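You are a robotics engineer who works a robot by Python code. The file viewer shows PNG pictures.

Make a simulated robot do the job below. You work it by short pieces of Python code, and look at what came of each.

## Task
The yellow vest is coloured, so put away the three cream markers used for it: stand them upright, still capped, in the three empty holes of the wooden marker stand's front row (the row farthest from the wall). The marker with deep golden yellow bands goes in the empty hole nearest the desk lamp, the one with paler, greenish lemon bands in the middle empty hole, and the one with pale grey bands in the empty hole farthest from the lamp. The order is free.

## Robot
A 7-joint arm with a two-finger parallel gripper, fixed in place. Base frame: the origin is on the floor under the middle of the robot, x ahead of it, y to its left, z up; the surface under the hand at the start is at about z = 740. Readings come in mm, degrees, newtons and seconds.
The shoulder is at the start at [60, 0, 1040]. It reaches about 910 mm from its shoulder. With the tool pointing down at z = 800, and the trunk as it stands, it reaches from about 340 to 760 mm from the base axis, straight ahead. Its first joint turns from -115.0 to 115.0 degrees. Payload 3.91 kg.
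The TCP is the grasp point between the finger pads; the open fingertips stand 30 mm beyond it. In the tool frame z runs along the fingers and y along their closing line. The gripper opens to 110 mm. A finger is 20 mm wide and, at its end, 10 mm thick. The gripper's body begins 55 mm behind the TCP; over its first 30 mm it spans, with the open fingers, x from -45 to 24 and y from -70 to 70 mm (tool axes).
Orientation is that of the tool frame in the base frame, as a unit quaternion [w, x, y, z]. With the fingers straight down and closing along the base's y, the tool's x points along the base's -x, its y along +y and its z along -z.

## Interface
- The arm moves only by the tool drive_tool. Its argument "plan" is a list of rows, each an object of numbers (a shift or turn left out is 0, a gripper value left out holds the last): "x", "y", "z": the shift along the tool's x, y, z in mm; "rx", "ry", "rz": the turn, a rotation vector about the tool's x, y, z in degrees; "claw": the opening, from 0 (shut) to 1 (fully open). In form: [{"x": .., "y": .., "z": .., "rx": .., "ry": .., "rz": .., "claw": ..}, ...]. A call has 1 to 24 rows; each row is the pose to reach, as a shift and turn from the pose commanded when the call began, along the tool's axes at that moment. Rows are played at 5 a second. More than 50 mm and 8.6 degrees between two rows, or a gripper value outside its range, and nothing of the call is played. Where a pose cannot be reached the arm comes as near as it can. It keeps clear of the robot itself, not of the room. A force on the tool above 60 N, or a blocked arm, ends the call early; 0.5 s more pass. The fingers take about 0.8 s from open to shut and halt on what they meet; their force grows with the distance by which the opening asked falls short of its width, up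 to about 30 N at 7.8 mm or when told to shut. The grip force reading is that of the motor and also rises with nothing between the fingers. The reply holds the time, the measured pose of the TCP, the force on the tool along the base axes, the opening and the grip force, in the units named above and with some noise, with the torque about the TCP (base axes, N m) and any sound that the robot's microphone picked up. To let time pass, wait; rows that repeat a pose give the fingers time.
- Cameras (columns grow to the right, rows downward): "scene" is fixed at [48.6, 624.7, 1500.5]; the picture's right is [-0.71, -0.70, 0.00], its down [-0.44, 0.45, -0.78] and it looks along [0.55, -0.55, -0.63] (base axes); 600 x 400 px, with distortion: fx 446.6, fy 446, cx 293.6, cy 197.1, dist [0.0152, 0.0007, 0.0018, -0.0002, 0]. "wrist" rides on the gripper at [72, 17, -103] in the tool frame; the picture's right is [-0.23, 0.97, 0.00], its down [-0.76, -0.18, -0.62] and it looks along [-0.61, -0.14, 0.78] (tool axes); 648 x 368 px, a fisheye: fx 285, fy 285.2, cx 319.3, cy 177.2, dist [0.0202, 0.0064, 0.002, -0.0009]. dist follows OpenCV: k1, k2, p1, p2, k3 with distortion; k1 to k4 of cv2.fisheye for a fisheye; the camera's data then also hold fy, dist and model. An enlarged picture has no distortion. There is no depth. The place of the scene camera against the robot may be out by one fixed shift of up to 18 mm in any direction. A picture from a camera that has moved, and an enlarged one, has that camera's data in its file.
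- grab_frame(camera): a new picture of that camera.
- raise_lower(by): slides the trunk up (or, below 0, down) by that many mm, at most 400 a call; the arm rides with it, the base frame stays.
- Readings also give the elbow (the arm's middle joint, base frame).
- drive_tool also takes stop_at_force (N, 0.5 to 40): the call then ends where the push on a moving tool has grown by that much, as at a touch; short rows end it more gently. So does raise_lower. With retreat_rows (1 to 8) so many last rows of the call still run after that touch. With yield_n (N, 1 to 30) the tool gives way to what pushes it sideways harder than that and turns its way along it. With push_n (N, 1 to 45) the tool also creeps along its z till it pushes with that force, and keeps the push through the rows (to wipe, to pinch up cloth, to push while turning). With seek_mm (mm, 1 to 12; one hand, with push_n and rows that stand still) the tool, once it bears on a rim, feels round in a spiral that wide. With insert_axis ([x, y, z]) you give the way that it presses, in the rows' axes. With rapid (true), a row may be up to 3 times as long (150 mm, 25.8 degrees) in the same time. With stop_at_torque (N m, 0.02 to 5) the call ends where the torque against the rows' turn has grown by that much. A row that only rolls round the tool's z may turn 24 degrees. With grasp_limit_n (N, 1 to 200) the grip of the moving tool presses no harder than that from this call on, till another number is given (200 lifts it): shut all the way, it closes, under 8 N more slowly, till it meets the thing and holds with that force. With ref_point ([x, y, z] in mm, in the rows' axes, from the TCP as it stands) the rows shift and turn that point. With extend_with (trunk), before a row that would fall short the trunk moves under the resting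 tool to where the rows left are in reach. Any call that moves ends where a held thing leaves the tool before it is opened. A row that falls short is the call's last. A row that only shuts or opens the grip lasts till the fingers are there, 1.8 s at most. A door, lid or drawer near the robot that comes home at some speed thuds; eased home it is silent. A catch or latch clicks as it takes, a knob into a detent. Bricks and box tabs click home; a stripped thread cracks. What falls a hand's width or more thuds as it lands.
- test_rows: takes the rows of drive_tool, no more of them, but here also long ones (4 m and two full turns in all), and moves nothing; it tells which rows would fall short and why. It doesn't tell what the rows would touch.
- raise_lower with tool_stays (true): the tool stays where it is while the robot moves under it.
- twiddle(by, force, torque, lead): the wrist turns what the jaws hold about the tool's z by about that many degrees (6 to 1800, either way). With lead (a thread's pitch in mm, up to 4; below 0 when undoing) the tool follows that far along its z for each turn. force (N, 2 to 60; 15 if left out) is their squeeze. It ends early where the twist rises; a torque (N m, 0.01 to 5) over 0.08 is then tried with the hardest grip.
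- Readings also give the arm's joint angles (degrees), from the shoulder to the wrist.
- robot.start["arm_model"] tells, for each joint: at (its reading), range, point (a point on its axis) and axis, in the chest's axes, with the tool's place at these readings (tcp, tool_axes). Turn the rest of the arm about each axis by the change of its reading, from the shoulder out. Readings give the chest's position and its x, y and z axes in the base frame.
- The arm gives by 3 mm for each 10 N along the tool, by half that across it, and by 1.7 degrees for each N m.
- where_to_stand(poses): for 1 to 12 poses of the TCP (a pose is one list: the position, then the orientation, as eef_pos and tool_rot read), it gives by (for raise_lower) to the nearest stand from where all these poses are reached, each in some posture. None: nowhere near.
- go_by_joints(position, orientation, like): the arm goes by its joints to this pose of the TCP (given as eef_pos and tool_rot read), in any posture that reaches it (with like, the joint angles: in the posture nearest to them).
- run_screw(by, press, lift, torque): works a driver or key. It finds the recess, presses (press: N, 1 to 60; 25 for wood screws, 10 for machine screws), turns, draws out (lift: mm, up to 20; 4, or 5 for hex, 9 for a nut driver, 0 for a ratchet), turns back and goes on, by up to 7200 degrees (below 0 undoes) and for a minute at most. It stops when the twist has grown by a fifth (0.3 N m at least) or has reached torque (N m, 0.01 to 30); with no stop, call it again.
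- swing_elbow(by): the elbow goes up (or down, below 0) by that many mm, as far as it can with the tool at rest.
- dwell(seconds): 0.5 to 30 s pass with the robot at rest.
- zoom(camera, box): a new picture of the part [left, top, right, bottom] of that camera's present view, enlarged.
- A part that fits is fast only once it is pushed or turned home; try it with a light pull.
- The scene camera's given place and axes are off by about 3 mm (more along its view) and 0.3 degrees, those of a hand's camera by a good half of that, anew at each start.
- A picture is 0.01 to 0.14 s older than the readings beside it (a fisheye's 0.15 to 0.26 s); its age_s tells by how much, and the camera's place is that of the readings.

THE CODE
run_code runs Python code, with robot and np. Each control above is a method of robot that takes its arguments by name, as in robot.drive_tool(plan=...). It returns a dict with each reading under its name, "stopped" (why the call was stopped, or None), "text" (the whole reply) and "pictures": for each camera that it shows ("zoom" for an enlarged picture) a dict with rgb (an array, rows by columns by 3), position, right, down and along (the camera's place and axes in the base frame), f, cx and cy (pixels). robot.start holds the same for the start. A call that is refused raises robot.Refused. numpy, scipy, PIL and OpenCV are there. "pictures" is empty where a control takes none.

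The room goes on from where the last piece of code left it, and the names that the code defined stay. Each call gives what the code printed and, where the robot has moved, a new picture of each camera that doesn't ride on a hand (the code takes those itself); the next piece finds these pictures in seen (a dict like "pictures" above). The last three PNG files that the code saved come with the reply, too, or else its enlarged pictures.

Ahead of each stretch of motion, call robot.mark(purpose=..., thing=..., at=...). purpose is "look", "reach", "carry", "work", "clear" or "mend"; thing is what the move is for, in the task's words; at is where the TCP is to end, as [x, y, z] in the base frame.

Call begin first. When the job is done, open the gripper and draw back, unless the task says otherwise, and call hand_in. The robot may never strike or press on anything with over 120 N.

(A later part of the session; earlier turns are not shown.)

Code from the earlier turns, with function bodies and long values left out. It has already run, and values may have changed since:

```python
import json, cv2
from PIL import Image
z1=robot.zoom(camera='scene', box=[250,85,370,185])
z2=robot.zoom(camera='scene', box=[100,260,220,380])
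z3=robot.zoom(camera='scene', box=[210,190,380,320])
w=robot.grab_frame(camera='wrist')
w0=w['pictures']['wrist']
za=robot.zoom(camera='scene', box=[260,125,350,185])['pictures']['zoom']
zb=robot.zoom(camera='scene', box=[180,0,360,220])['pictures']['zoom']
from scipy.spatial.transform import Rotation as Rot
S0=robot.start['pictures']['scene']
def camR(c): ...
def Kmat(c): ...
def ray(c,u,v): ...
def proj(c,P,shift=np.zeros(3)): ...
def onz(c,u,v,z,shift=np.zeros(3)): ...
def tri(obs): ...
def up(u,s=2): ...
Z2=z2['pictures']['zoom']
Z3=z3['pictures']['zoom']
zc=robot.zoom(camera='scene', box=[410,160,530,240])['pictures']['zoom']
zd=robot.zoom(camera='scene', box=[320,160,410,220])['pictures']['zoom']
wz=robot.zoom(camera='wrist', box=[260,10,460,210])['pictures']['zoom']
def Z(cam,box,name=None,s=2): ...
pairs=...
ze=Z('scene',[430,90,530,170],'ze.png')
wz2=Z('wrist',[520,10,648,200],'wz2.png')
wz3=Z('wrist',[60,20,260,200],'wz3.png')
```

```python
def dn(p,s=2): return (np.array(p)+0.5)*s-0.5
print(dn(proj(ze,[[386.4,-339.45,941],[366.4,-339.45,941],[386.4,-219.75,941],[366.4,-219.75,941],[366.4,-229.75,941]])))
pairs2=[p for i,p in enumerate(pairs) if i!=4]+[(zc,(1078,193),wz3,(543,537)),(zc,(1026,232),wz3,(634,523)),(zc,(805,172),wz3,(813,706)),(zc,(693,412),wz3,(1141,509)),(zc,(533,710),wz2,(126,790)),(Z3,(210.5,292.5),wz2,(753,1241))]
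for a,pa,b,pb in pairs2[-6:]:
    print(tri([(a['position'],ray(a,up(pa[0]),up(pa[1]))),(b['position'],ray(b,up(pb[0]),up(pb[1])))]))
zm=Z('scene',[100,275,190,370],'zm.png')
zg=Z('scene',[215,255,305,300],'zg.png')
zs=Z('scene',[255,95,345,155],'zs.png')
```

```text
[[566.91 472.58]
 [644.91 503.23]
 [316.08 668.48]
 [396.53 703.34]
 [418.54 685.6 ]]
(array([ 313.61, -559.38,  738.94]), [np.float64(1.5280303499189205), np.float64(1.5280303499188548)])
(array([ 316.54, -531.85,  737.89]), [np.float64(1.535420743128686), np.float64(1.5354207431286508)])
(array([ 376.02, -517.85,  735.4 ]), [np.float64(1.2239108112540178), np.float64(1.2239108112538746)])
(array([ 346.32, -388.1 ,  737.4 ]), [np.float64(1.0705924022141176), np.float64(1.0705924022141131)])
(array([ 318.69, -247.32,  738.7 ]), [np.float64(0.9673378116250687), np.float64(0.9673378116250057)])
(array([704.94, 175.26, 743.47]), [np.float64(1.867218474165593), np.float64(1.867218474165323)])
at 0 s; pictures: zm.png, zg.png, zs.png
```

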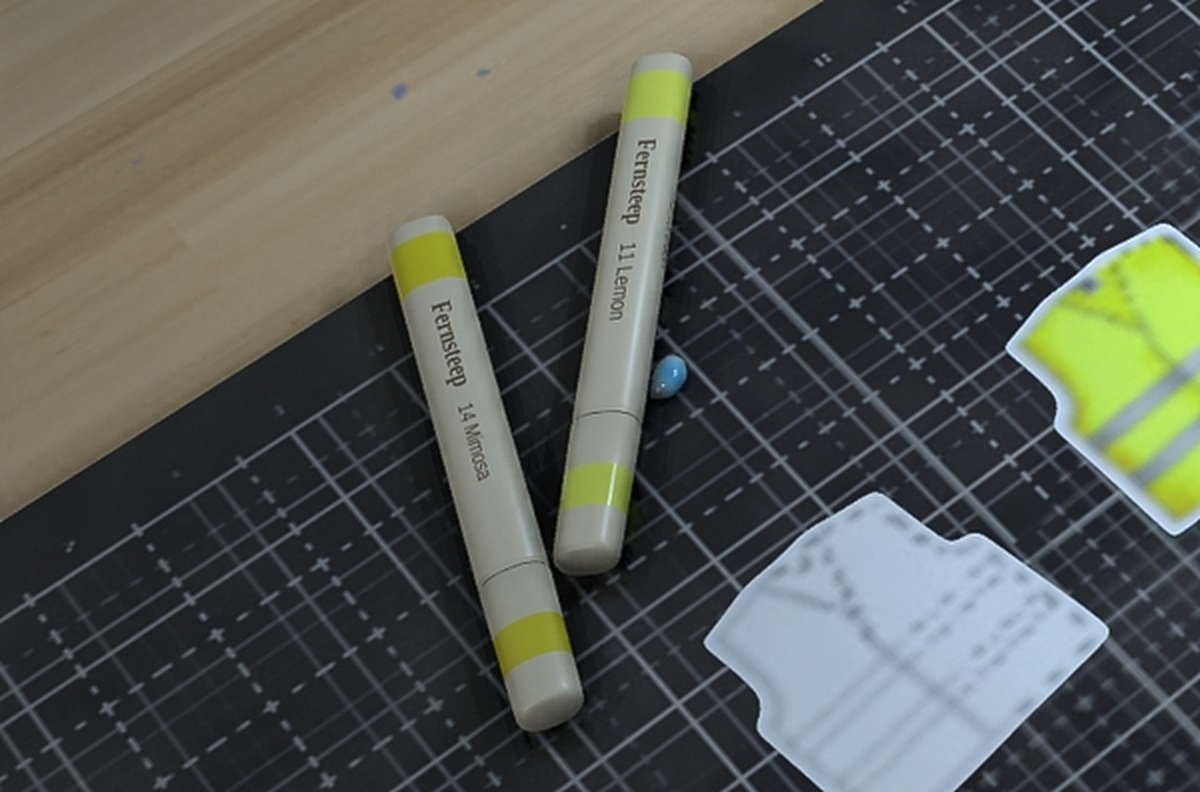

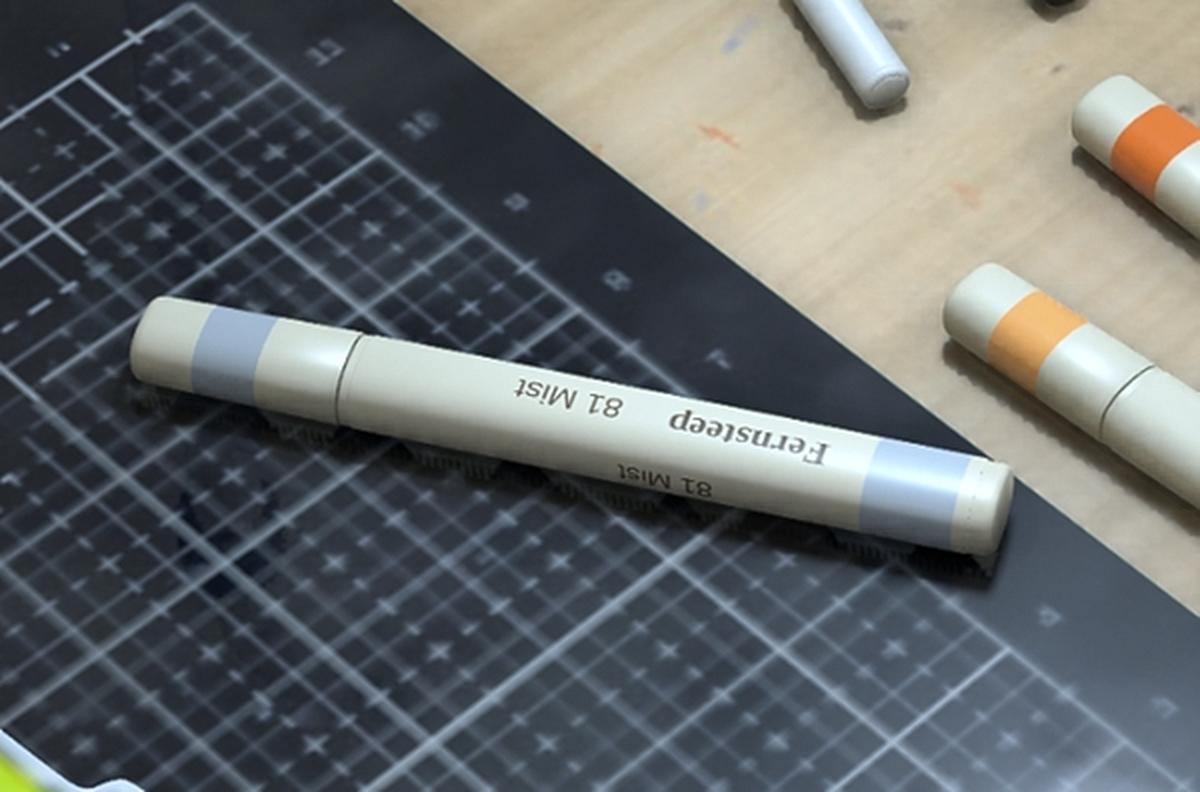

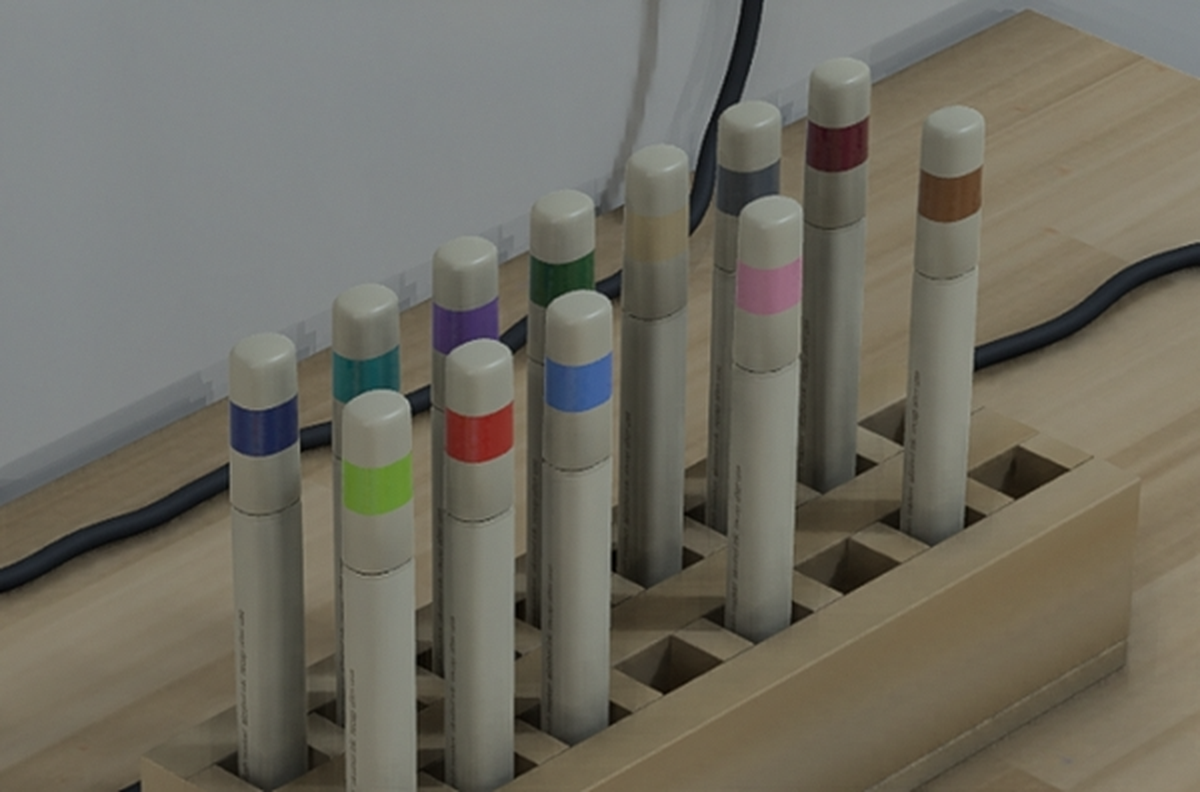

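```python
ZT=738.5
def P2(c,u,v,z): return onz(c,up(u),up(v),z)
def height(c,u,v,xy):
    d=ray(c,up(u),up(v));o=np.array(c['position'])
    t=np.dot(np.array(xy[:2])-o[:2],d[:2])/np.dot(d[:2],d[:2]); return o+t*d
b=P2(za,331,697,ZT);print(b,height(za,329,501,b),height(za,331,667,b))
b2=P2(za,1060,268,ZT);print(b2,height(za,1074,84,b2))
H=height(za,329,501,b)[2]
for nm,cs in dict(h4=[(548,271),(606,239),(657,266),(598,298)],h6=[(729,172),(783,142),(834,168),(779,198)],h8=[(902,77),(951,49),(1004,73),(950,103)]).items():
    q=np.array([P2(za,u,v,H) for u,v in cs]);print(nm,q.mean(0),'\n',q)
print('corner',P2(za,76,360,H),P2(za,1074,84,H),P2(za,329,501,H))
# lamp
pb=P2(zb,415,660,ZT+22);print('pole',pb); top=height(zb,348,68,pb);print('top',top)
print('arm far',P2(zb,715,163,top[2]))
e=P2(zb,735,170,top[2]);print(e)
print('head',height(zb,730,235,e),height(zb,720,280,e),height(zb,617,262,e),height(zb,822,298,e))
# markers
for nm,c,a,b_ in [('mim',zm,(550,706),(418,232)),('lem',zm,(586,556),(663,68)),('mist',zg,(140,337),(1000,510))]:
    A=P2(c,*a,ZT+2+8);B=P2(c,*b_,ZT+2+8);print(nm,A,B,np.linalg.norm(A-B),np.degrees(np.arctan2(*(B-A)[1::-1])))
print('bead',P2(zm,669,378,ZT+5))
print(robot.start['arm_model'])
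```

```text
[795.59 -94.39 738.5 ] [795.43 -94.56 790.27] [795.52 -94.47 746.6 ]
[ 795.12 -340.73  738.5 ] [ 795.13 -340.73  789.52]
h4 [ 817.65 -202.55  790.27] 
 [[ 825.59 -193.16  790.27]
 [ 825.62 -212.17  790.27]
 [ 809.57 -211.94  790.27]
 [ 809.83 -192.91  790.27]]
h6 [ 817.46 -262.37  790.27] 
 [[ 825.42 -253.21  790.27]
 [ 825.5  -271.87  790.27]
 [ 809.36 -271.56  790.27]
 [ 809.56 -252.87  790.27]]
h8 [ 817.47 -322.45  790.27] 
 [[ 825.36 -313.62  790.27]
 [ 825.68 -331.66  790.27]
 [ 809.4  -331.98  790.27]
 [ 809.44 -312.53  790.27]]
corner [874.21 -93.75 790.27] [ 794.34 -339.71  790.27] [795.43 -94.56 790.27]
pole [884.88  72.05 760.5 ]
top [ 881.28   66.69 1199.74]
arm far [ 618.12   26.17 1199.74]
[ 603.93   26.13 1199.74]
head [ 605.36   27.47 1165.12] [ 608.94   30.85 1140.04] [ 645.94   71.49 1151.41] [ 566.72   -4.51 1131.81]
mim [572.42 500.14 748.5 ] [711.65 455.46 748.5 ] 146.22294375863393 -17.79230539812763
lem [600.39 474.55 748.5 ] [714.41 384.32 748.5 ] 145.40524627213637 -38.35841781308098
mist [624.36 256.55 748.5 ] [496.78 182.17 748.5 ] 147.68171909462424 -149.75769652286664
bead [633.28 433.66 743.5 ]
{'at': [35.16, 23.45, -8.61, 114.6, 5.06, 42.31, -46.8], 'range': [[-112.0, 112.0], [-18.0, 155.0], [-147.0, 147.0], [2.0, 147.0], [-164.0, 164.0], [-115.0, 115.0], [-172.0, 172.0]], 'point': [[59.9, 0.0, -99.8], [59.8, 0.0, 0.2], [97.7, -26.7, 107.2], [210.8, -113.2, 341.9], [278.0, -180.0, 293.3], [375.6, -284.0, 136.7], [375.6, -284.0, 66.7]], 'axis': [[0.0002, 0.0, -1.0], [0.5758, 0.8176, 0.0001], [0.3252, -0.2291, 0.9175], [0.6816, 0.7293, -0.0595], [0.4606, -0.4908, -0.7396], [0.7292, 0.6844, -0.0001], [-0.0001, 0.0, -1.0]], 'slides': [False, False, False, False, False, False, False], 'tcp': [375.6, -284.0, -68.3], 'tool_axes': [[-1.0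, 0.0003, 0.0001], [0.0003, 1.0, 0.0], [-0.0001, 0.0, -1.0]]}
at 0 s; pictures: none, as the robot has not moved
```

```python
zl1=Z('scene',[185,165,275,225],'zl1.png')
zl2=Z('scene',[260,35,350,95],'zl2.png')
zl3=Z('scene',[185,5,275,65],'zl3.png')
```

```text
at 0 s; pictures: zl1.png, zl2.png, zl3.png
```

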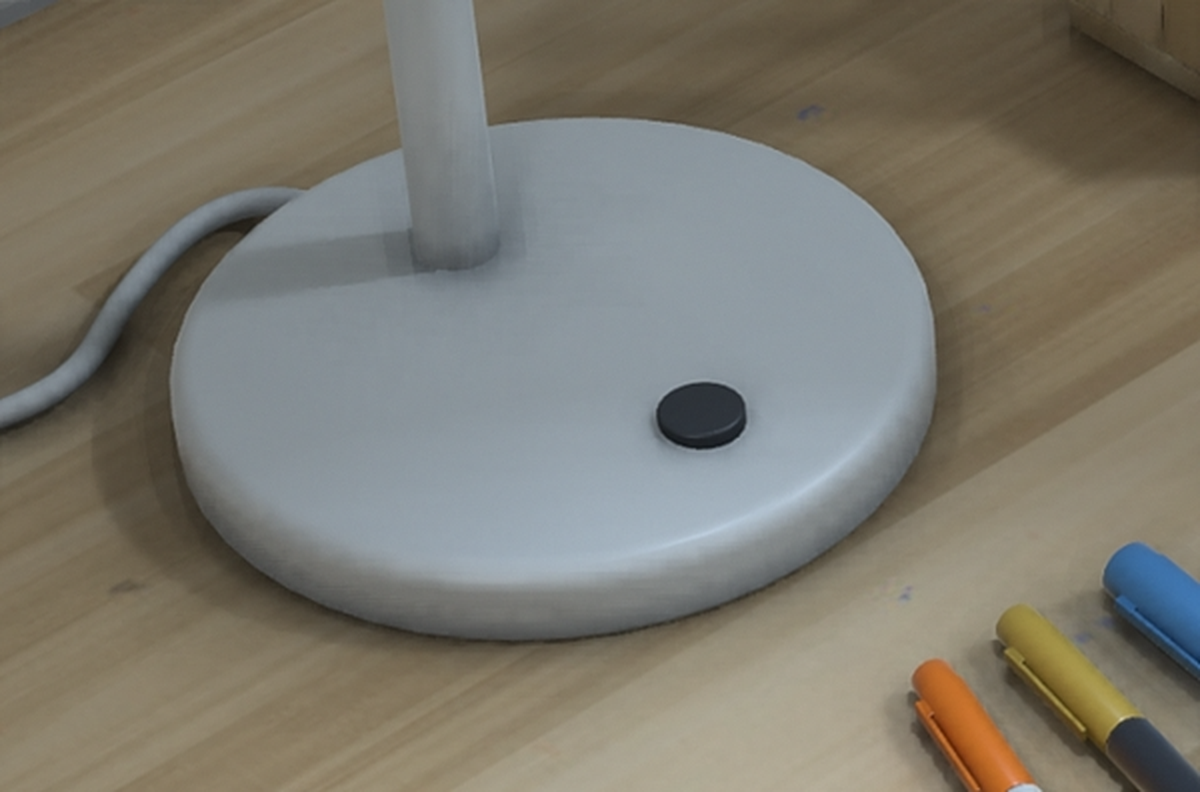

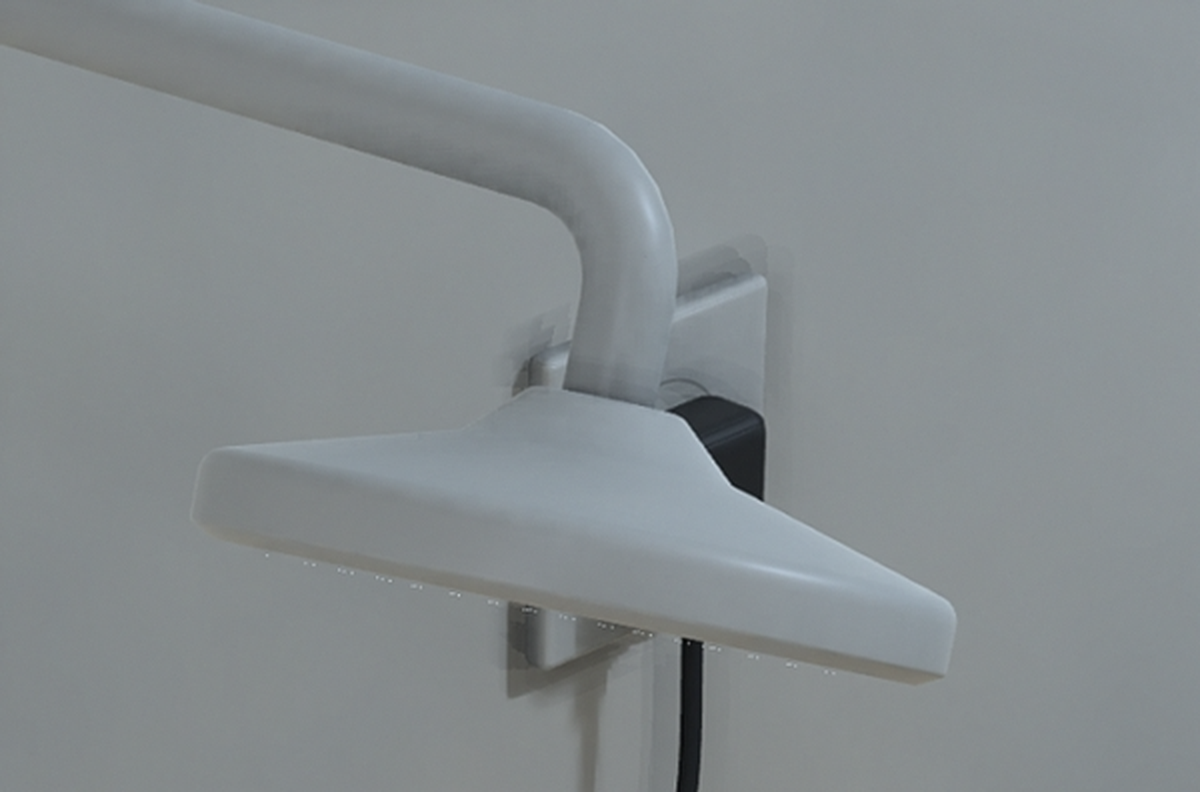

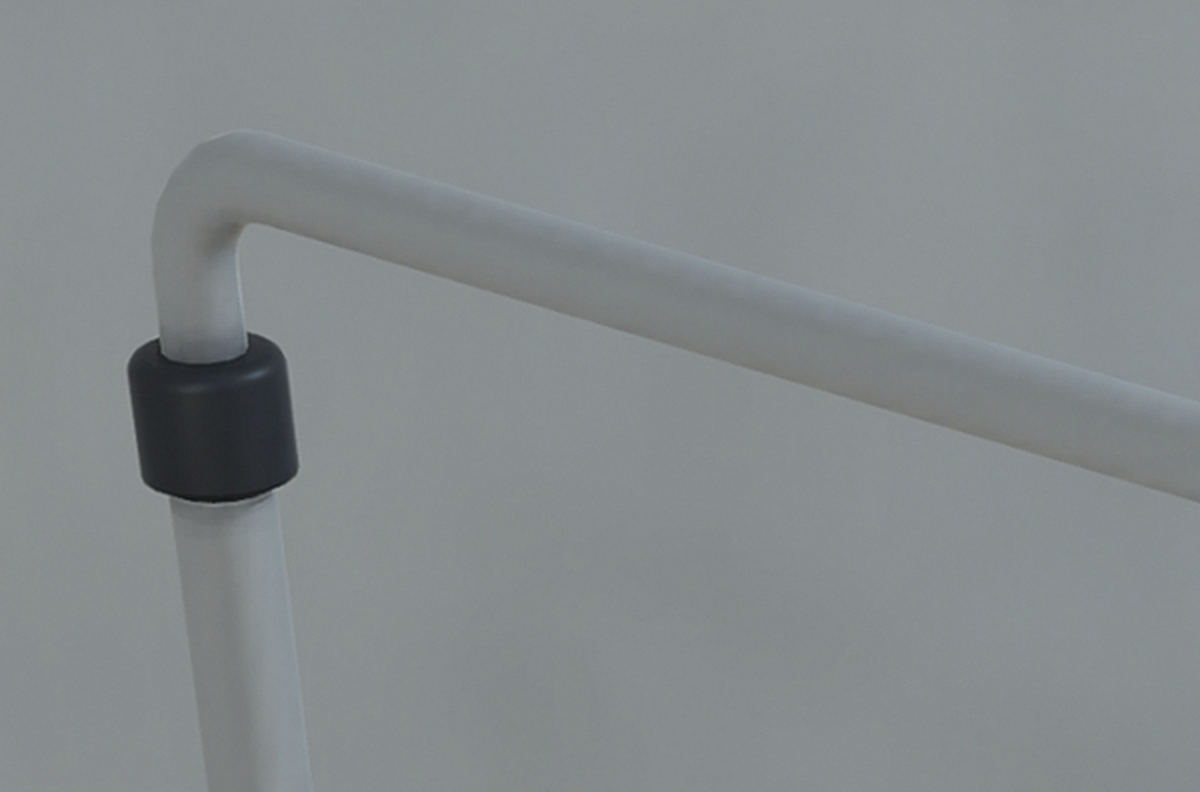

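```python
pb=P2(zl1,455,241,ZT+20);sw=P2(zl1,701,418,ZT+20);print(pb,sw,np.degrees(np.arctan2(*(sw-pb)[1::-1])))
def angw(c,a,b): return np.arccos(np.dot(ray(c,up(a[0]),up(a[1])),ray(c,up(b[0]),up(b[1]))))
o=S0['position']
dpole=np.linalg.norm(pb-o); print('pole dia',angw(zl1,(411,230),(498,223))*dpole)
top=height(zl3,190,158,pb);print(top,np.linalg.norm(top-o)); 
c1=height(zl3,203,340,pb); dia=angw(zl3,(159,340),(245,333))*np.linalg.norm(c1-o);print('dia',dia)
for a,b_ in [((577,300),(675,310)),((570,360),(667,372))]:
    dd=dia/angw(zl2,a,b_); print(dd,o+dd*ray(zl2,up((a[0]+b_[0])/2),up((a[1]+b_[1])/2)))
for dd in (800,850,880,900,950):
    print(dd,o+dd*ray(zl2,up(640),up(170)),o+dd*ray(zl2,up(575),up(595)),angw(zl2,(192,510),(952,660))*dd)
# section
def prof(c,p0,p1,n=None):
    from scipy.ndimage import map_coordinates
    L=np.hypot(p1[0]-p0[0],p1[1]-p0[1]);t=np.linspace(0,1,int(L*4)+1)
    u=p0[0]+t*(p1[0]-p0[0]);v=p0[1]+t*(p1[1]-p0[1])
    return u,v,np.stack([map_coordinates(c['rgb'][...,k].astype(float),[v,u],order=1) for k in range(3)],1)
for nm,c,a,b_,P in [('mim',zm,(482,584),(546,561),[607,489,748]),('lem',zm,(573,414),(641,421),[629,452,748]),('mist',zg,(357,332),(342,426),[592,238,748]),('green',zs,(342,570),(414,569),[817,-112,855]),('brown',zs,(916,272),(978,275),[817,-292,855])]:
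    P=np.array(P,float);print(nm,angw(c,a,b_)*np.linalg.norm(P-o),(P-o)/np.linalg.norm(P-o))
print('tops',height(zs,377,404,[817.5,-112.5]),height(zs,953,119,[817.5,-292.5]),height(zs,771,208,[817.5,-232.5]),height(zs,580,303,[817.5,-172.5]))
print('seam',height(zs,947,264,[817.5,-292.5]))
print('back row',P2(zs,263,347,892),P2(zs,839,70,892))
```

```text
[886.71  69.14 758.5 ] [804.29  71.01 758.5 ] 178.69712327925816
pole dia 18.042300957948903
[ 884.64   66.03 1202.88] 1048.640916073707
dia 14.045493082254312
879.8605713315499 [ 605.88   24.87 1178.31]
884.2177660016514 [ 607.19   24.8  1168.94]
800 [ 558.25   73.98 1223.08] [ 550.04   93.73 1173.96] 101.54554958406689
850 [ 590.11   39.56 1205.74] [ 581.38   60.55 1153.55] 107.89214643307108
880 [ 609.22   18.91 1195.34] [ 600.19   40.64 1141.31] 111.70010454247358
900 [ 621.96    5.14 1188.4 ] [ 612.73   27.36 1133.14] 114.23874328207526
950 [ 653.81  -29.28 1171.07] [ 644.07   -5.82 1112.73] 120.58534013107943
mim 14.241303771585255 [ 0.59 -0.14 -0.79]
lem 15.59578135997459 [ 0.6  -0.18 -0.78]
mist 15.4100534100232 [ 0.54 -0.38 -0.75]
green 15.103612757222239 [ 0.62 -0.59 -0.52]
brown 14.048289500532125 [ 0.57 -0.67 -0.47]
tops [ 817.34 -112.66  893.42] [ 817.72 -292.31  892.6 ] [ 817.6  -232.41  893.12] [ 817.36 -172.63  893.37]
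seam [ 817.48 -292.52  856.49]
back row [ 853.17 -114.23  892.  ] [ 852.64 -293.06  892.  ]
at 0 s; pictures: none, as the robot has not moved
```

```python
AM=robot.start['arm_model']
Q0=np.array(AM['at']);PT=np.array(AM['point']);AX=np.array(AM['axis']);AX/=np.linalg.norm(AX,axis=1)[:,None]
TA=np.array(AM['tool_axes']).T; RNG=np.array(AM['range'])
chest=np.array(robot.start['chest position'])
def fk(q,ch=None):
    ch=chest if ch is None else ch
    R=np.eye(3);t=np.zeros(3);pts=[];axs=[]
    for i in range(7):
        pts.append(R@PT[i]+t+ch);axs.append(R@AX[i])
        Ri=Rot.from_rotvec(AX[i]*np.radians(q[i]-Q0[i])).as_matrix()
        t=t+R@(PT[i]-Ri@PT[i]);R=R@Ri
    return R@np.array(AM['tcp'])+t+ch,R@TA,np.array(pts),np.array(axs)
def ik(p,R,q,n=60):
    q=np.array(q,float)
    for _ in range(n):
        pp,RR,pts,axs=fk(q)
        e=np.r_[(p-pp)/300,Rot.from_matrix(R@RR.T).as_rotvec()]
        if np.linalg.norm(e)<1e-5:break
        J=np.array([np.r_[np.cross(axs[i],pp-pts[i])/300,axs[i]] for i in range(7)]).T
        dq=J.T@np.linalg.solve(J@J.T+1e-4*np.eye(6),e)
        q=np.clip(q+np.degrees(dq)*min(1,0.2/np.abs(dq).max()),RNG[:,0],RNG[:,1])
    return q,np.linalg.norm(e)
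LAMP=np.array([602,38,1140.])
def segd(P,a,b):
    t=np.clip(np.dot(P-a,b-a)/np.dot(b-a,b-a),0,1);return np.linalg.norm(P-a-t*(b-a))
def lampclear(q):
    p,R,pts,_=fk(q);chain=[pts[1],pts[3],pts[4],pts[5],pts[6],p-R[:,2]*55]
    d=min(segd(L,chain[i],chain[i+1])-r for i in range(5) for L,r in [(LAMP,58),(np.array([608,25,1195.]),15)])-60
    return min(d,np.linalg.norm(p+R@np.array([72,17,-103])-LAMP)-58-30)
def Rz(a): return Rot.from_euler('z',a,degrees=True).as_matrix()
def Ry(a): return Rot.from_euler('y',a,degrees=True).as_matrix()
RD=np.diag([-1.,1,-1])
def ori(az,pitch,roll): return Rz(az)@Ry(-pitch)@RD@Rz(-roll)   # roll>0: anticlockwise from above when pitch=0
def quat(R): x,y,z,w=Rot.from_matrix(R).as_quat();return [w,x,y,z]
def Rq(q): return Rot.from_quat([q[1],q[2],q[3],q[0]]).as_matrix()
CMD=[np.array(robot.start['eef_pos'],float),Rq(robot.start['tool_rot'])]
last=robot.start
def rows_of(poses,base=None):
    p0,R0=CMD if base is None else base;rows=[]
    for ps in poses:
        d=R0.T@(ps[0]-p0);r=np.degrees(Rot.from_matrix(R0.T@ps[1]).as_rotvec())
        row=dict(zip(['x','y','z','rx','ry','rz'],[float(v) for v in np.r_[d,r]]))
        if len(ps)>2 and ps[2] is not None: row['claw']=float(ps[2])
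        rows.append(row)
    return rows
def check(poses,q=None,base=None,verbose=True):
    q=np.array(last['joint angles']) if q is None else q
    pp,RR=CMD if base is None else base
    for ps in poses:
        q,e=ik(ps[0],ps[1],q)
        if verbose: print(ps[0].round(1),'step %.0f mm %.1f deg'%(np.linalg.norm(ps[0]-pp),np.degrees(Rot.from_matrix(RR.T@ps[1]).magnitude())),'q',q.round(0),'err %.3f lamp %.0f'%(e,lampclear(q)))
        pp,RR=ps[0],ps[1]
    return q
from scipy.interpolate import CubicSpline, PchipInterpolator
def spline(way,n=None,vmax=46,wmax=8.0,ease=0.25):
    # way rows: x,y,z,az,pitch,roll,claw ; eased timing along a smooth curve
    W=np.array(way,float)
    def pose(w): return (w[:3].copy(),ori(*w[3:6]),float(np.clip(w[6],0,1)))
    def cost(a,b): 
        A,B=pose(a),pose(b);return np.linalg.norm([np.linalg.norm(A[0]-B[0])/vmax,np.degrees(Rot.from_matrix(A[1].T@B[1]).magnitude())/wmax],ord=6)
    t=np.r_[0,np.cumsum([cost(W[i],W[i+1]) for i in range(len(W)-1)])]
    f=PchipInterpolator(t,W);tt=np.linspace(0,t[-1],300);D=f(tt)
    s=np.r_[0,np.cumsum([cost(D[i],D[i+1]) for i in range(299)])]
    for N in ([n] if n else range(2,80)):
        v=np.ones(N);k=min(2,(N-1)//2)
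        ramp=[0.4,0.75][:k]
        for i,r in enumerate(ramp): v[i]=r;v[N-1-i]=r
        if n or s[-1]/v.sum()<=1: break
    u=np.cumsum(v)/v.sum()*s[-1]
    return [pose(f(x)) for x in np.interp(u,s,tt)]
ps=spline([[376.4,-284.6,971,0,0,0,1],[410,-110,935,8,0,0,0.8],[440,60,900,17,0,0,0.6],[520,195,868,26,0,0,0.42],[612,249.5,838,30.2,0,0,0.36]])
q=check(ps)
print(robot.test_rows(plan=rows_of(ps))['text'])
Rins=ori(0,90,0);print(Rins)
print(robot.where_to_stand(poses=[[793,y,z]+quat(Rins) for y in (-202,-322) for z in (879,945)]+[[586,496,772]+quat(ori(0,0,162))])['text'])
```

```text
[ 379.8 -267.6  967.5] step 18 mm 0.7 deg q [ 33.  23.  -8. 116.   5.  41. -45.] err 0.000 lamp 260
[ 386.1 -235.8  960.9] step 33 mm 1.4 deg q [ 30.  22.  -7. 120.   4.  39. -42.] err 0.000 lamp 231
[ 394.3 -193.3  952.2] step 44 mm 1.9 deg q [ 25.  21.  -6. 123.   4.  36. -38.] err 0.000 lamp 193
[ 402.4 -150.8  943.4] step 44 mm 2.0 deg q [ 19.  21.  -5. 126.   3.  33. -33.] err 0.000 lamp 157
[ 410.3 -108.3  934.6] step 44 mm 2.1 deg q [ 14.  21.  -4. 128.   3.  31. -28.] err 0.000 lamp 123
[417.2 -65.6 926. ] step 44 mm 2.1 deg q [  8.  22.  -3. 129.   2.  29. -23.] err 0.000 lamp 94
[423.4 -22.7 917.3] step 44 mm 2.2 deg q [  2.  23.  -2. 130.   2.  27. -18.] err 0.000 lamp 71
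[430.6  19.9 908.6] step 44 mm 2.3 deg q [ -4.  25.  -2. 129.   2.  26. -13.] err 0.000 lamp 56
[440.6  61.9 899.6] step 44 mm 2.4 deg q [-10.  28.  -1. 126.   1.  26.  -9.] err 0.000 lamp 49
[456.1 102.3 891.1] step 44 mm 2.5 deg q [-15.  31.  -1. 122.   1.  28.  -6.] err 0.000 lamp 47
[476.8 140.4 883.1] step 44 mm 2.5 deg q [-19.  34.  -0. 115.   0.  30.  -4.] err 0.000 lamp 52
[502.1 175.5 874.4] step 44 mm 2.4 deg q [-22.  39.   0. 108.  -0.  33.  -3.] err 0.000 lamp 60
[532.2 205.8 863.7] step 44 mm 2.2 deg q [-23.  44.   1.  99.  -1.  37.  -3.] err 0.000 lamp 68
[567.6 229.4 852. ] step 44 mm 1.8 deg q [-24.  50.   1.  88.  -1.  42.  -3.] err 0.000 lamp 71
[596.2 243.3 842.9] step 33 mm 1.1 deg q [-24.  54.   1.  80.  -1.  46.  -4.] err 0.000 lamp 70
[612.  249.5 838. ] step 18 mm 0.5 deg q [-24.  57.   1.  74.  -2.  49.  -5.] err 0.000 lamp 69
every row is in reach
[[-0.  0.  1.]
 [ 0.  1.  0.]
 [-1.  0. -0.]]
by: None
at 0 s; pictures: scene
```

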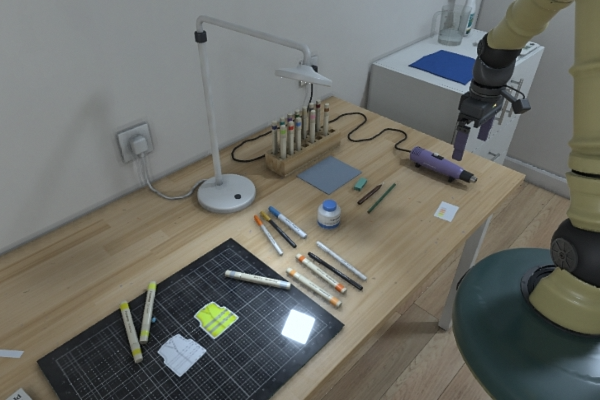

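```python
for ps_ in ([793,-202,879]+quat(Rins),[793,-322,879]+quat(Rins),[793,-322,945]+quat(Rins)):
    print(robot.where_to_stand(poses=[ps_])['text'])
def go(poses,**kw):
    global last
    r=robot.drive_tool(plan=rows_of(poses),**kw);last=r
    if r['stopped'] is None: CMD[0],CMD[1]=poses[-1][0].copy(),poses[-1][1].copy()
    else: CMD[0],CMD[1]=np.array(r['eef_pos'],float),Rq(r['tool_rot'])
    print(r['text'])
    print('off',np.array(r['eef_pos'])-CMD[0],np.degrees(Rot.from_matrix(Rq(r['tool_rot'])@CMD[1].T).as_rotvec()))
    return r
ps=spline([[376.4,-284.6,971,0,0,0,1],[392,-110,930,8,0,0,0.8],[415,60,888,17,0,0,0.6],[500,200,856,26,0,0,0.42],[612,249.5,830,30.2,0,0,0.34]])
q=check(ps)
```

```text
by: -100.0
by: -100.0
by: -100.0
[ 377.6 -266.9  966.9] step 18 mm 0.8 deg q [ 34.  23.  -8. 117.   5.  41. -46.] err 0.000 lamp 261
[ 380.2 -233.6  959.2] step 34 mm 1.5 deg q [ 30.  21.  -7. 121.   4.  38. -43.] err 0.000 lamp 233
[ 384.  -189.3  948.9] step 46 mm 2.0 deg q [ 25.  20.  -6. 126.   4.  34. -39.] err 0.000 lamp 197
[ 388.3 -145.1  938.4] step 46 mm 2.1 deg q [ 20.  20.  -5. 129.   3.  31. -34.] err 0.000 lamp 163
[ 393.  -101.   927.8] step 46 mm 2.1 deg q [ 14.  20.  -4. 132.   3.  28. -28.] err 0.000 lamp 133
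[397.5 -56.9 916.9] step 46 mm 2.2 deg q [  7.  21.  -3. 134.   3.  25. -23.] err 0.000 lamp 108
[402.5 -13.  905.9] step 46 mm 2.3 deg q [  0.  23.  -2. 134.   2.  23. -17.] err 0.000 lamp 90
[409.1  30.9 895. ] step 46 mm 2.4 deg q [ -7.  25.  -2. 133.   2.  22. -12.] err 0.000 lamp 79
[418.9  74.2 884.8] step 46 mm 2.5 deg q [-13.  28.  -2. 130.   2.  22.  -8.] err 0.000 lamp 75
[435.9 115.6 876.2] step 46 mm 2.5 deg q [-18.  31.  -1. 125.   2.  23.  -5.] err 0.000 lamp 75
[458.8 154.1 868.3] step 46 mm 2.5 deg q [-22.  35.  -1. 118.   1.  26.  -3.] err 0.000 lamp 77
[487.4 188.6 859.8] step 46 mm 2.4 deg q [-24.  40.  -1. 110.   1.  30.  -2.] err 0.000 lamp 81
[522.6 215.7 849.8] step 46 mm 2.1 deg q [-25.  45.  -0. 100.   0.  35.  -3.] err 0.000 lamp 82
[562.7 235.2 840.3] step 46 mm 1.6 deg q [-25.  50.   0.  89.  -0.  40.  -4.] err 0.000 lamp 79
[594.5 245.5 833.6] step 34 mm 1.0 deg q [-24.  55.   0.  80.  -0.  45.  -5.] err 0.000 lamp 74
[612.  249.5 830. ] step 18 mm 0.4 deg q [-24.  58.   1.  74.  -1.  48.  -5.] err 0.000 lamp 70
at 0 s; pictures: scene
```

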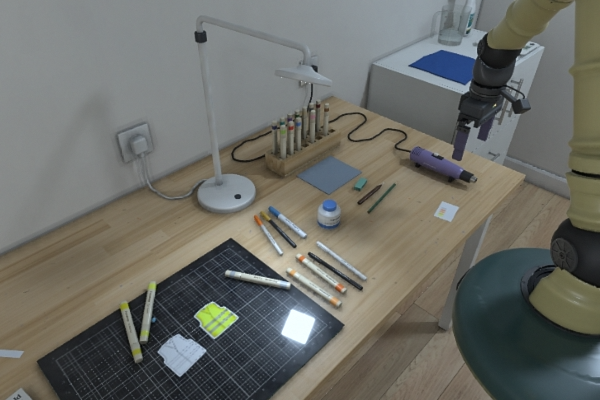

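```python
for p_,R_ in [([793,-202,879],Rins),([793,-322,879],Rins),([793,-322,945],Rins),([793,-322,900],ori(0,75,0)),([793,-322,900],ori(0,60,0))]:
    p_=np.array(p_,float)
    print(p_,robot.test_rows(plan=rows_of([(p_,R_)]))['text'])
    print('   ',robot.where_to_stand(poses=[list(p_)+quat(R_)])['text'])
    q=Q0.copy()
    for t in np.linspace(0,1,20):
        q,e=ik(CMD[0]+(p_-CMD[0])*t,Rot.from_rotvec(t*Rot.from_matrix(R_@CMD[1].T).as_rotvec()).as_matrix()@CMD[1],q)
    print('   ',q,e)
print(robot.where_to_stand(poses=[[612,249.5,772]+quat(ori(30,0,0))])['text'])
print(robot.where_to_stand(poses=[list(CMD[0])+quat(CMD[1])])['text'])
```

```text
[ 793. -202.  879.] every row is in reach
    by: -100.0
    [ 57.64 107.81  87.55  79.78 -29.47 -23.94 -76.58] 4.2588544588989086e-07
[ 793. -322.  879.] every row is in reach
    by: -100.0
    [  59.31  113.11  102.97   62.5   -13.3    -0.52 -103.03] 8.688398403256961e-07
[ 793. -322.  945.] every row is in reach
    by: -100.0
    [  61.35  104.26   97.41   67.46   -2.42   -5.16 -103.63] 2.3432057428251406e-07
[ 793. -322.  900.] every row is in reach
    by: -100.0
    [ 59.23  90.23  73.98  65.74  10.77  -5.53 -92.8 ] 8.630867064630172e-08
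[ 793. -322.  900.] every row is in reach
    by: 0.0
    [ 47.73  72.69  41.68  60.85  27.33   5.71 -76.71] 4.0908641243900934e-08
by: 0.0
by: 0.0
at 0 s; pictures: scene
```

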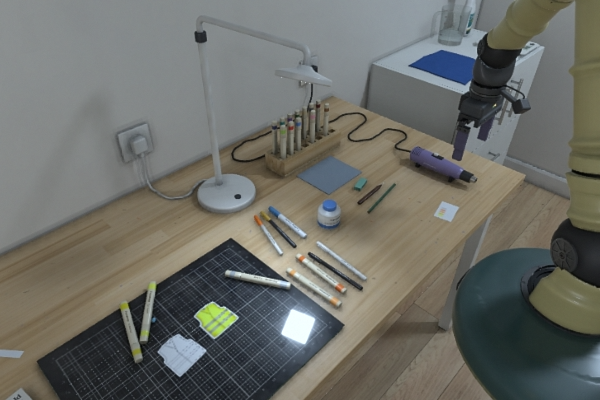

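```python
def Rx(a): return Rot.from_euler('x',a,degrees=True).as_matrix()
def grasp_R(daz,a,phi):
    # daz: azimuth of cap->bottom direction = tool x ; a: lean toward the cap ; phi: lean about the marker axis (wrist toward robot)
    return Rz(daz)@Rx(phi)@Ry(-a)@np.diag([1.,-1,-1])
for nm,g,daz,opts in [('mim',[585.7,495.9,743],-17.8,[(15,0),(18,0),(20,0),(24,0)]),('lem',[611.4,465.9,744],-38.4,[(0,6),(0,7),(0,8),(0,9),(0,11),(8,7)])]:
    for a,phi in opts:
        R_=grasp_R(daz,a,phi);p_=np.array(g)-30*R_[:,2];wr=p_-205*R_[:,2]
        pre=[(np.array([400,60,900.]),ori(20,0,50)),(np.array([480,380,850.]),ori(40,0,90)),(p_,R_)]
        print(nm,a,phi,'r',np.hypot(wr[0]-60.5,wr[1]).round(1),np.linalg.norm(wr-[60.5,0,1039.6]).round(1),robot.test_rows(plan=rows_of(pre))['text'],robot.where_to_stand(poses=[list(p_)+quat(R_)])['text'])
```

```text
mim 15 0 r 695.0 698.5 every row is in reach by: None
mim 18 0 r 690.2 694.1 every row is in reach by: None
mim 20 0 r 687.2 691.3 every row is in reach by: None
mim 24 0 r 681.4 686.3 every row is in reach by: None
lem 0 6 r 697.4 700.2 every row is in reach by: None
lem 0 7 r 693.4 696.2 every row is in reach by: None
lem 0 8 r 689.5 692.3 every row is in reach by: None
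lem 0 9 r 685.5 688.4 every row is in reach by: None
lem 0 11 r 677.6 680.7 every row is in reach by: None
lem 8 7 r 687.7 690.8 every row is in reach by: None
at 0 s; pictures: scene
```

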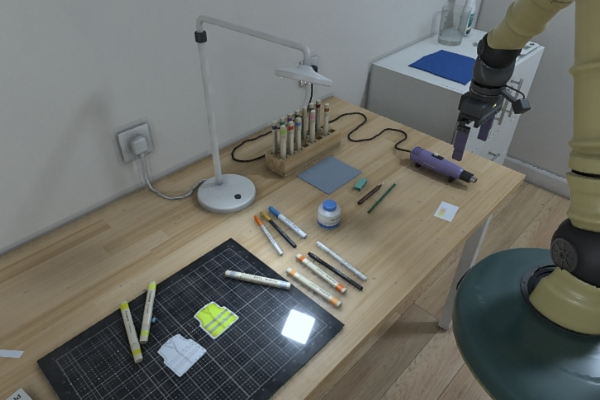

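```python
robot.mark(purpose='reach',thing='marker with pale grey bands',at=[612,249.5,773])
r=go(ps)
def W(name=None):
    c=robot.grab_frame(camera='wrist')['pictures']['wrist']
    if name: Image.fromarray(c['rgb']).resize((1296,736),Image.LANCZOS).save(name)
    return c
w1=W('w1.png')
w1z=Z('wrist',[230,0,430,200],'w1z.png')
```

```text
time_s: 4.1
eef_pos: [609.6, 249.0, 830.5]
tool_rot: [-0.001, -0.262, 0.965, -0.001]
ft_force: [0.4, -0.6, 0.5]
ft_torque: [0.02, 0.03, -0.01]
finger_gap: 37.6
grip_force: 0.1
joint angles: [-23.9, 57.6, 1.1, 74.4, -1.4, 48.1, -4.8]
elbow: [377.1, 140.4, 1217.4]
joints allow a turn about the tool's z of: [210.0, -200.0]
trunk travel left (down, up): [-625.0, 365.0]
chest position: [0.7, 0.5, 1039.4]
chest axes: [[1.0, -0.0001, -0.0002], [0.0001, 1.0, -0.0002], [0.0002, 0.0002, 1.0]]
off [-2.4 -0.5  0.5] [-0.14  0.08  0.18]
at 4 s; pictures: scene, w1.png, w1z.png
```

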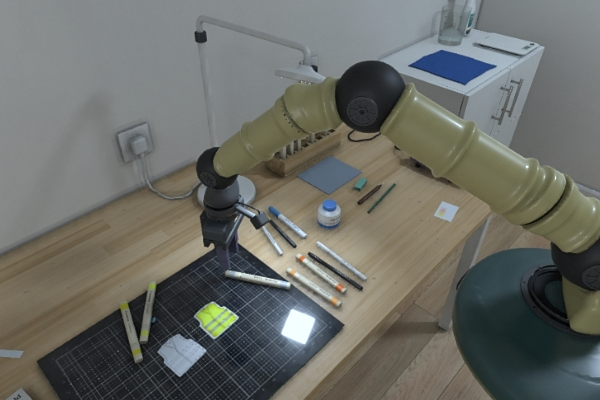

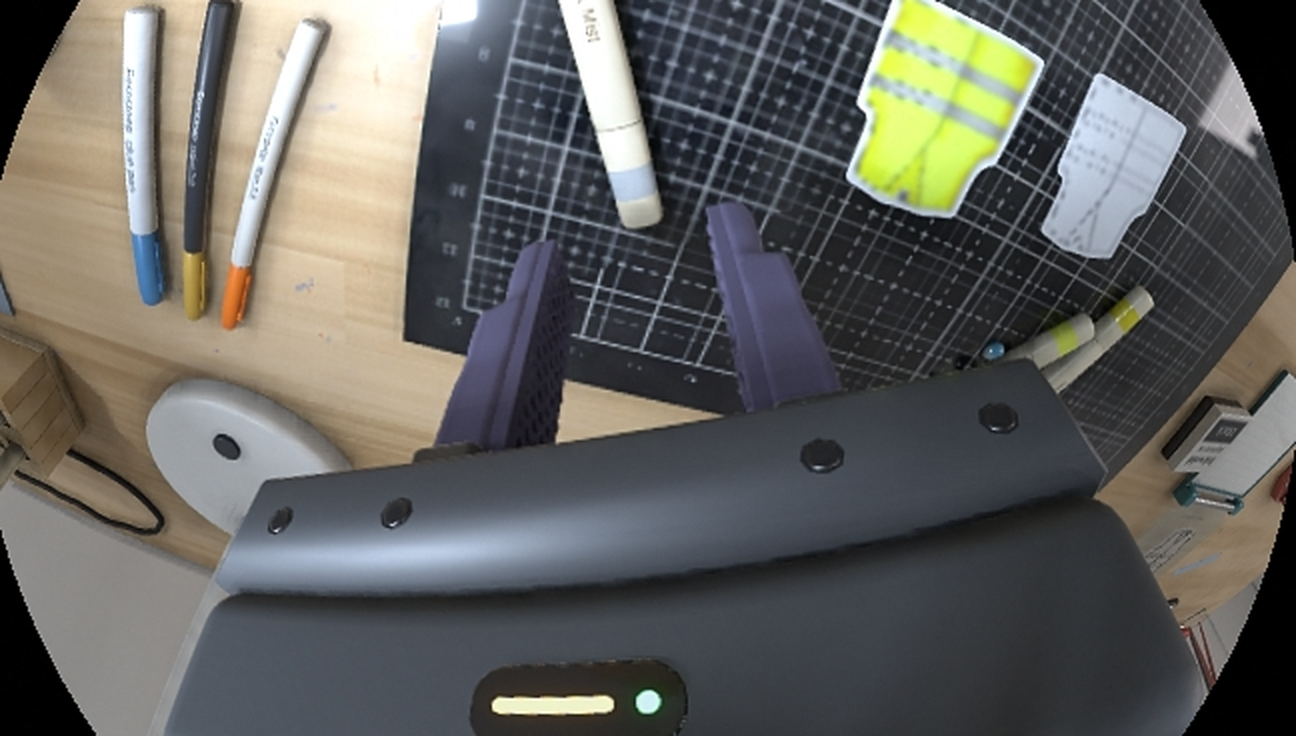

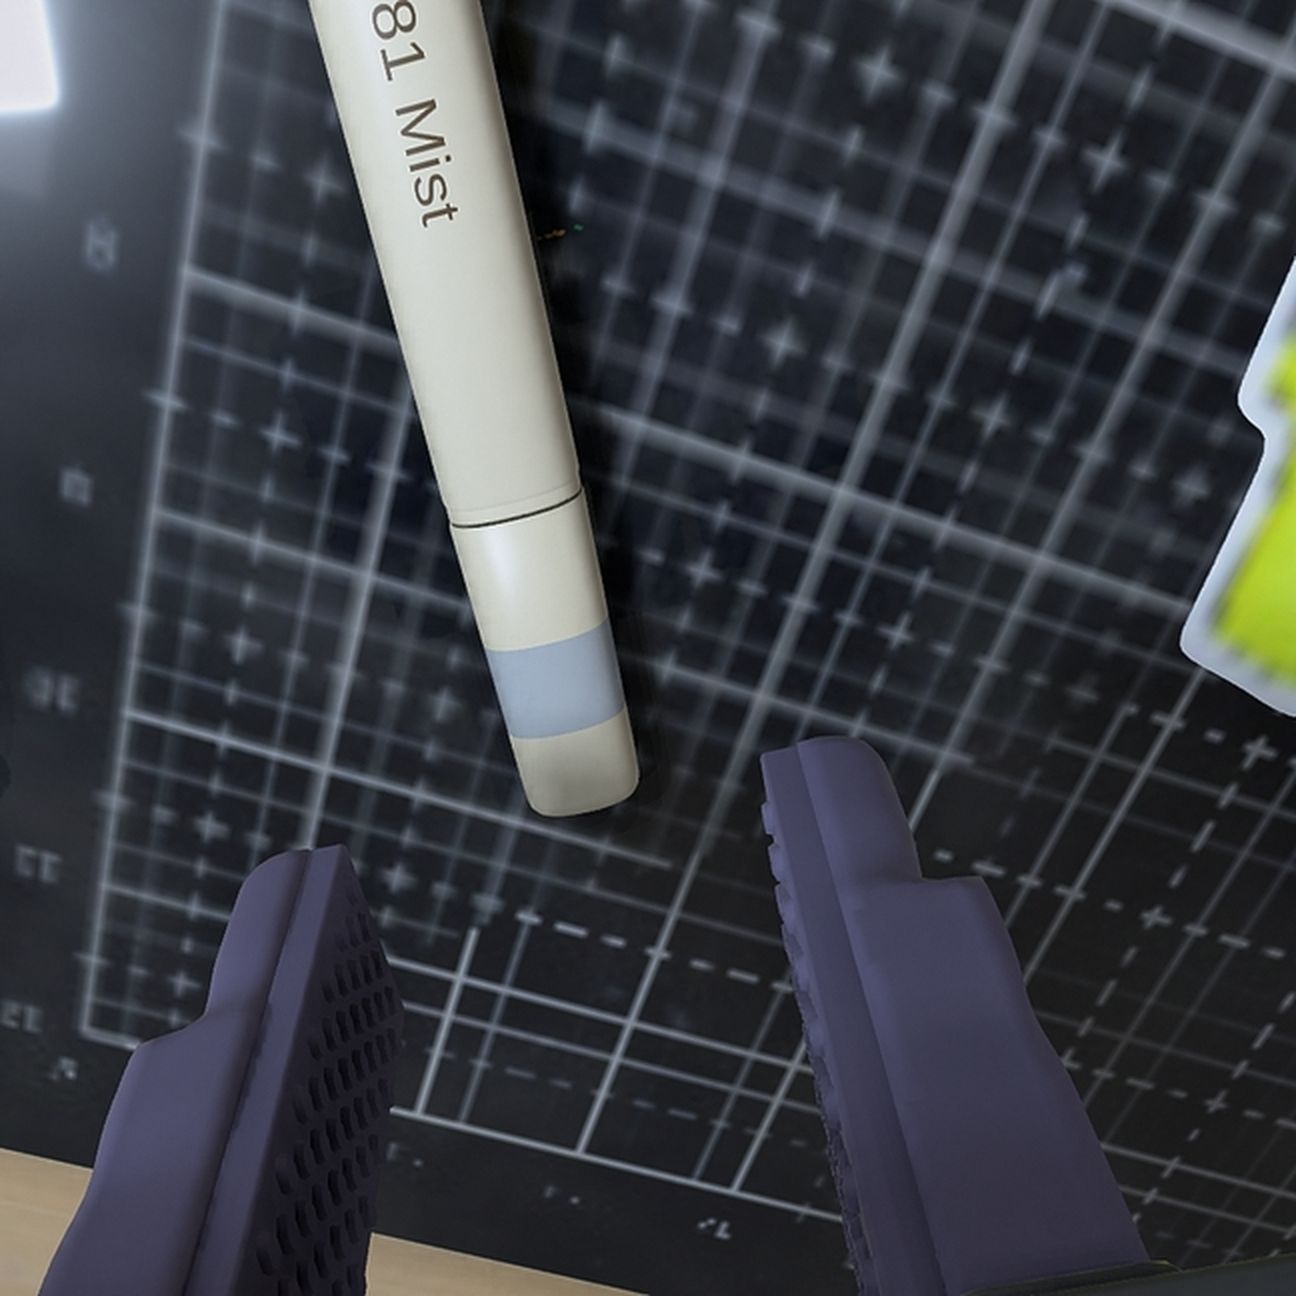

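```python
w1=W();w1z=Z('wrist',[230,0,430,200]);print(w1['position'],w1['age_s'],w1z['age_s'])
w1b=Z('wrist',[150,60,350,260],'w1b.png')
w1c=Z('wrist',[410,0,610,200],'w1c.png')
w1d=Z('wrist',[0,130,130,260],'w1d.png')
def toolframe(c):
    # tool pose from the camera's reported pose
    Rc=camR(c);R=Rc.T@CAMR_T; return np.array(c['position'])-R@CAMP_T,R
R0_=Rq(robot.start['tool_rot']);CAMR_T=camR(w0)@R0_;CAMP_T=R0_.T@(w0['position']-np.array(robot.start['eef_pos']));print(CAMP_T,CAMR_T)
p,R=toolframe(w1z);print(p,R)
print(dn(proj(w1z,[p+R@np.array(v) for v in [(10,18.8,30),(10,-18.8,30),(-10,-18.8,30),(10,28.8,30)]])))
for z in (746,748,750):
    print(z,[P2(w1z,u,v,z) for u,v in [(450,527),(584,490),(309,0),(482,0),(527,795),(638,772)]])
```

```text
[539.9 229.3 934.4] 0.228 0.228
[  72.8    18.21 -102.56] [[-0.23  0.97  0.  ]
 [-0.76 -0.18 -0.62]
 [-0.61 -0.14  0.78]]
[611.72 250.   831.62] [[-0.86 -0.5  -0.  ]
 [-0.5   0.86 -0.  ]
 [ 0.   -0.   -1.  ]]
[[ 736.82  781.32]
 [ 346.02  865.22]
 [ 407.48 1035.74]
 [ 845.8   757.93]]
746 [array([596.09, 231.  , 746.  ]), array([587.54, 244.81, 746.  ]), array([552.14, 205.7 , 746.  ]), array([547.19, 221.82, 746.  ]), array([625.9 , 248.95, 746.  ]), array([618.59, 261.82, 746.  ])]
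748 [array([595.5 , 230.99, 748.  ]), array([587.04, 244.65, 748.  ]), array([552.01, 205.95, 748.  ]), array([547.12, 221.9 , 748.  ]), array([624.99, 248.74, 748.  ]), array([617.76, 261.47, 748.  ])]
750 [array([594.9 , 230.97, 750.  ]), array([586.53, 244.48, 750.  ]), array([551.88, 206.2 , 750.  ]), array([547.04, 221.98, 750.  ]), array([624.08, 248.53, 750.  ]), array([616.92, 261.13, 750.  ])]
at 4 s; pictures: w1b.png, w1c.png, w1d.png
```

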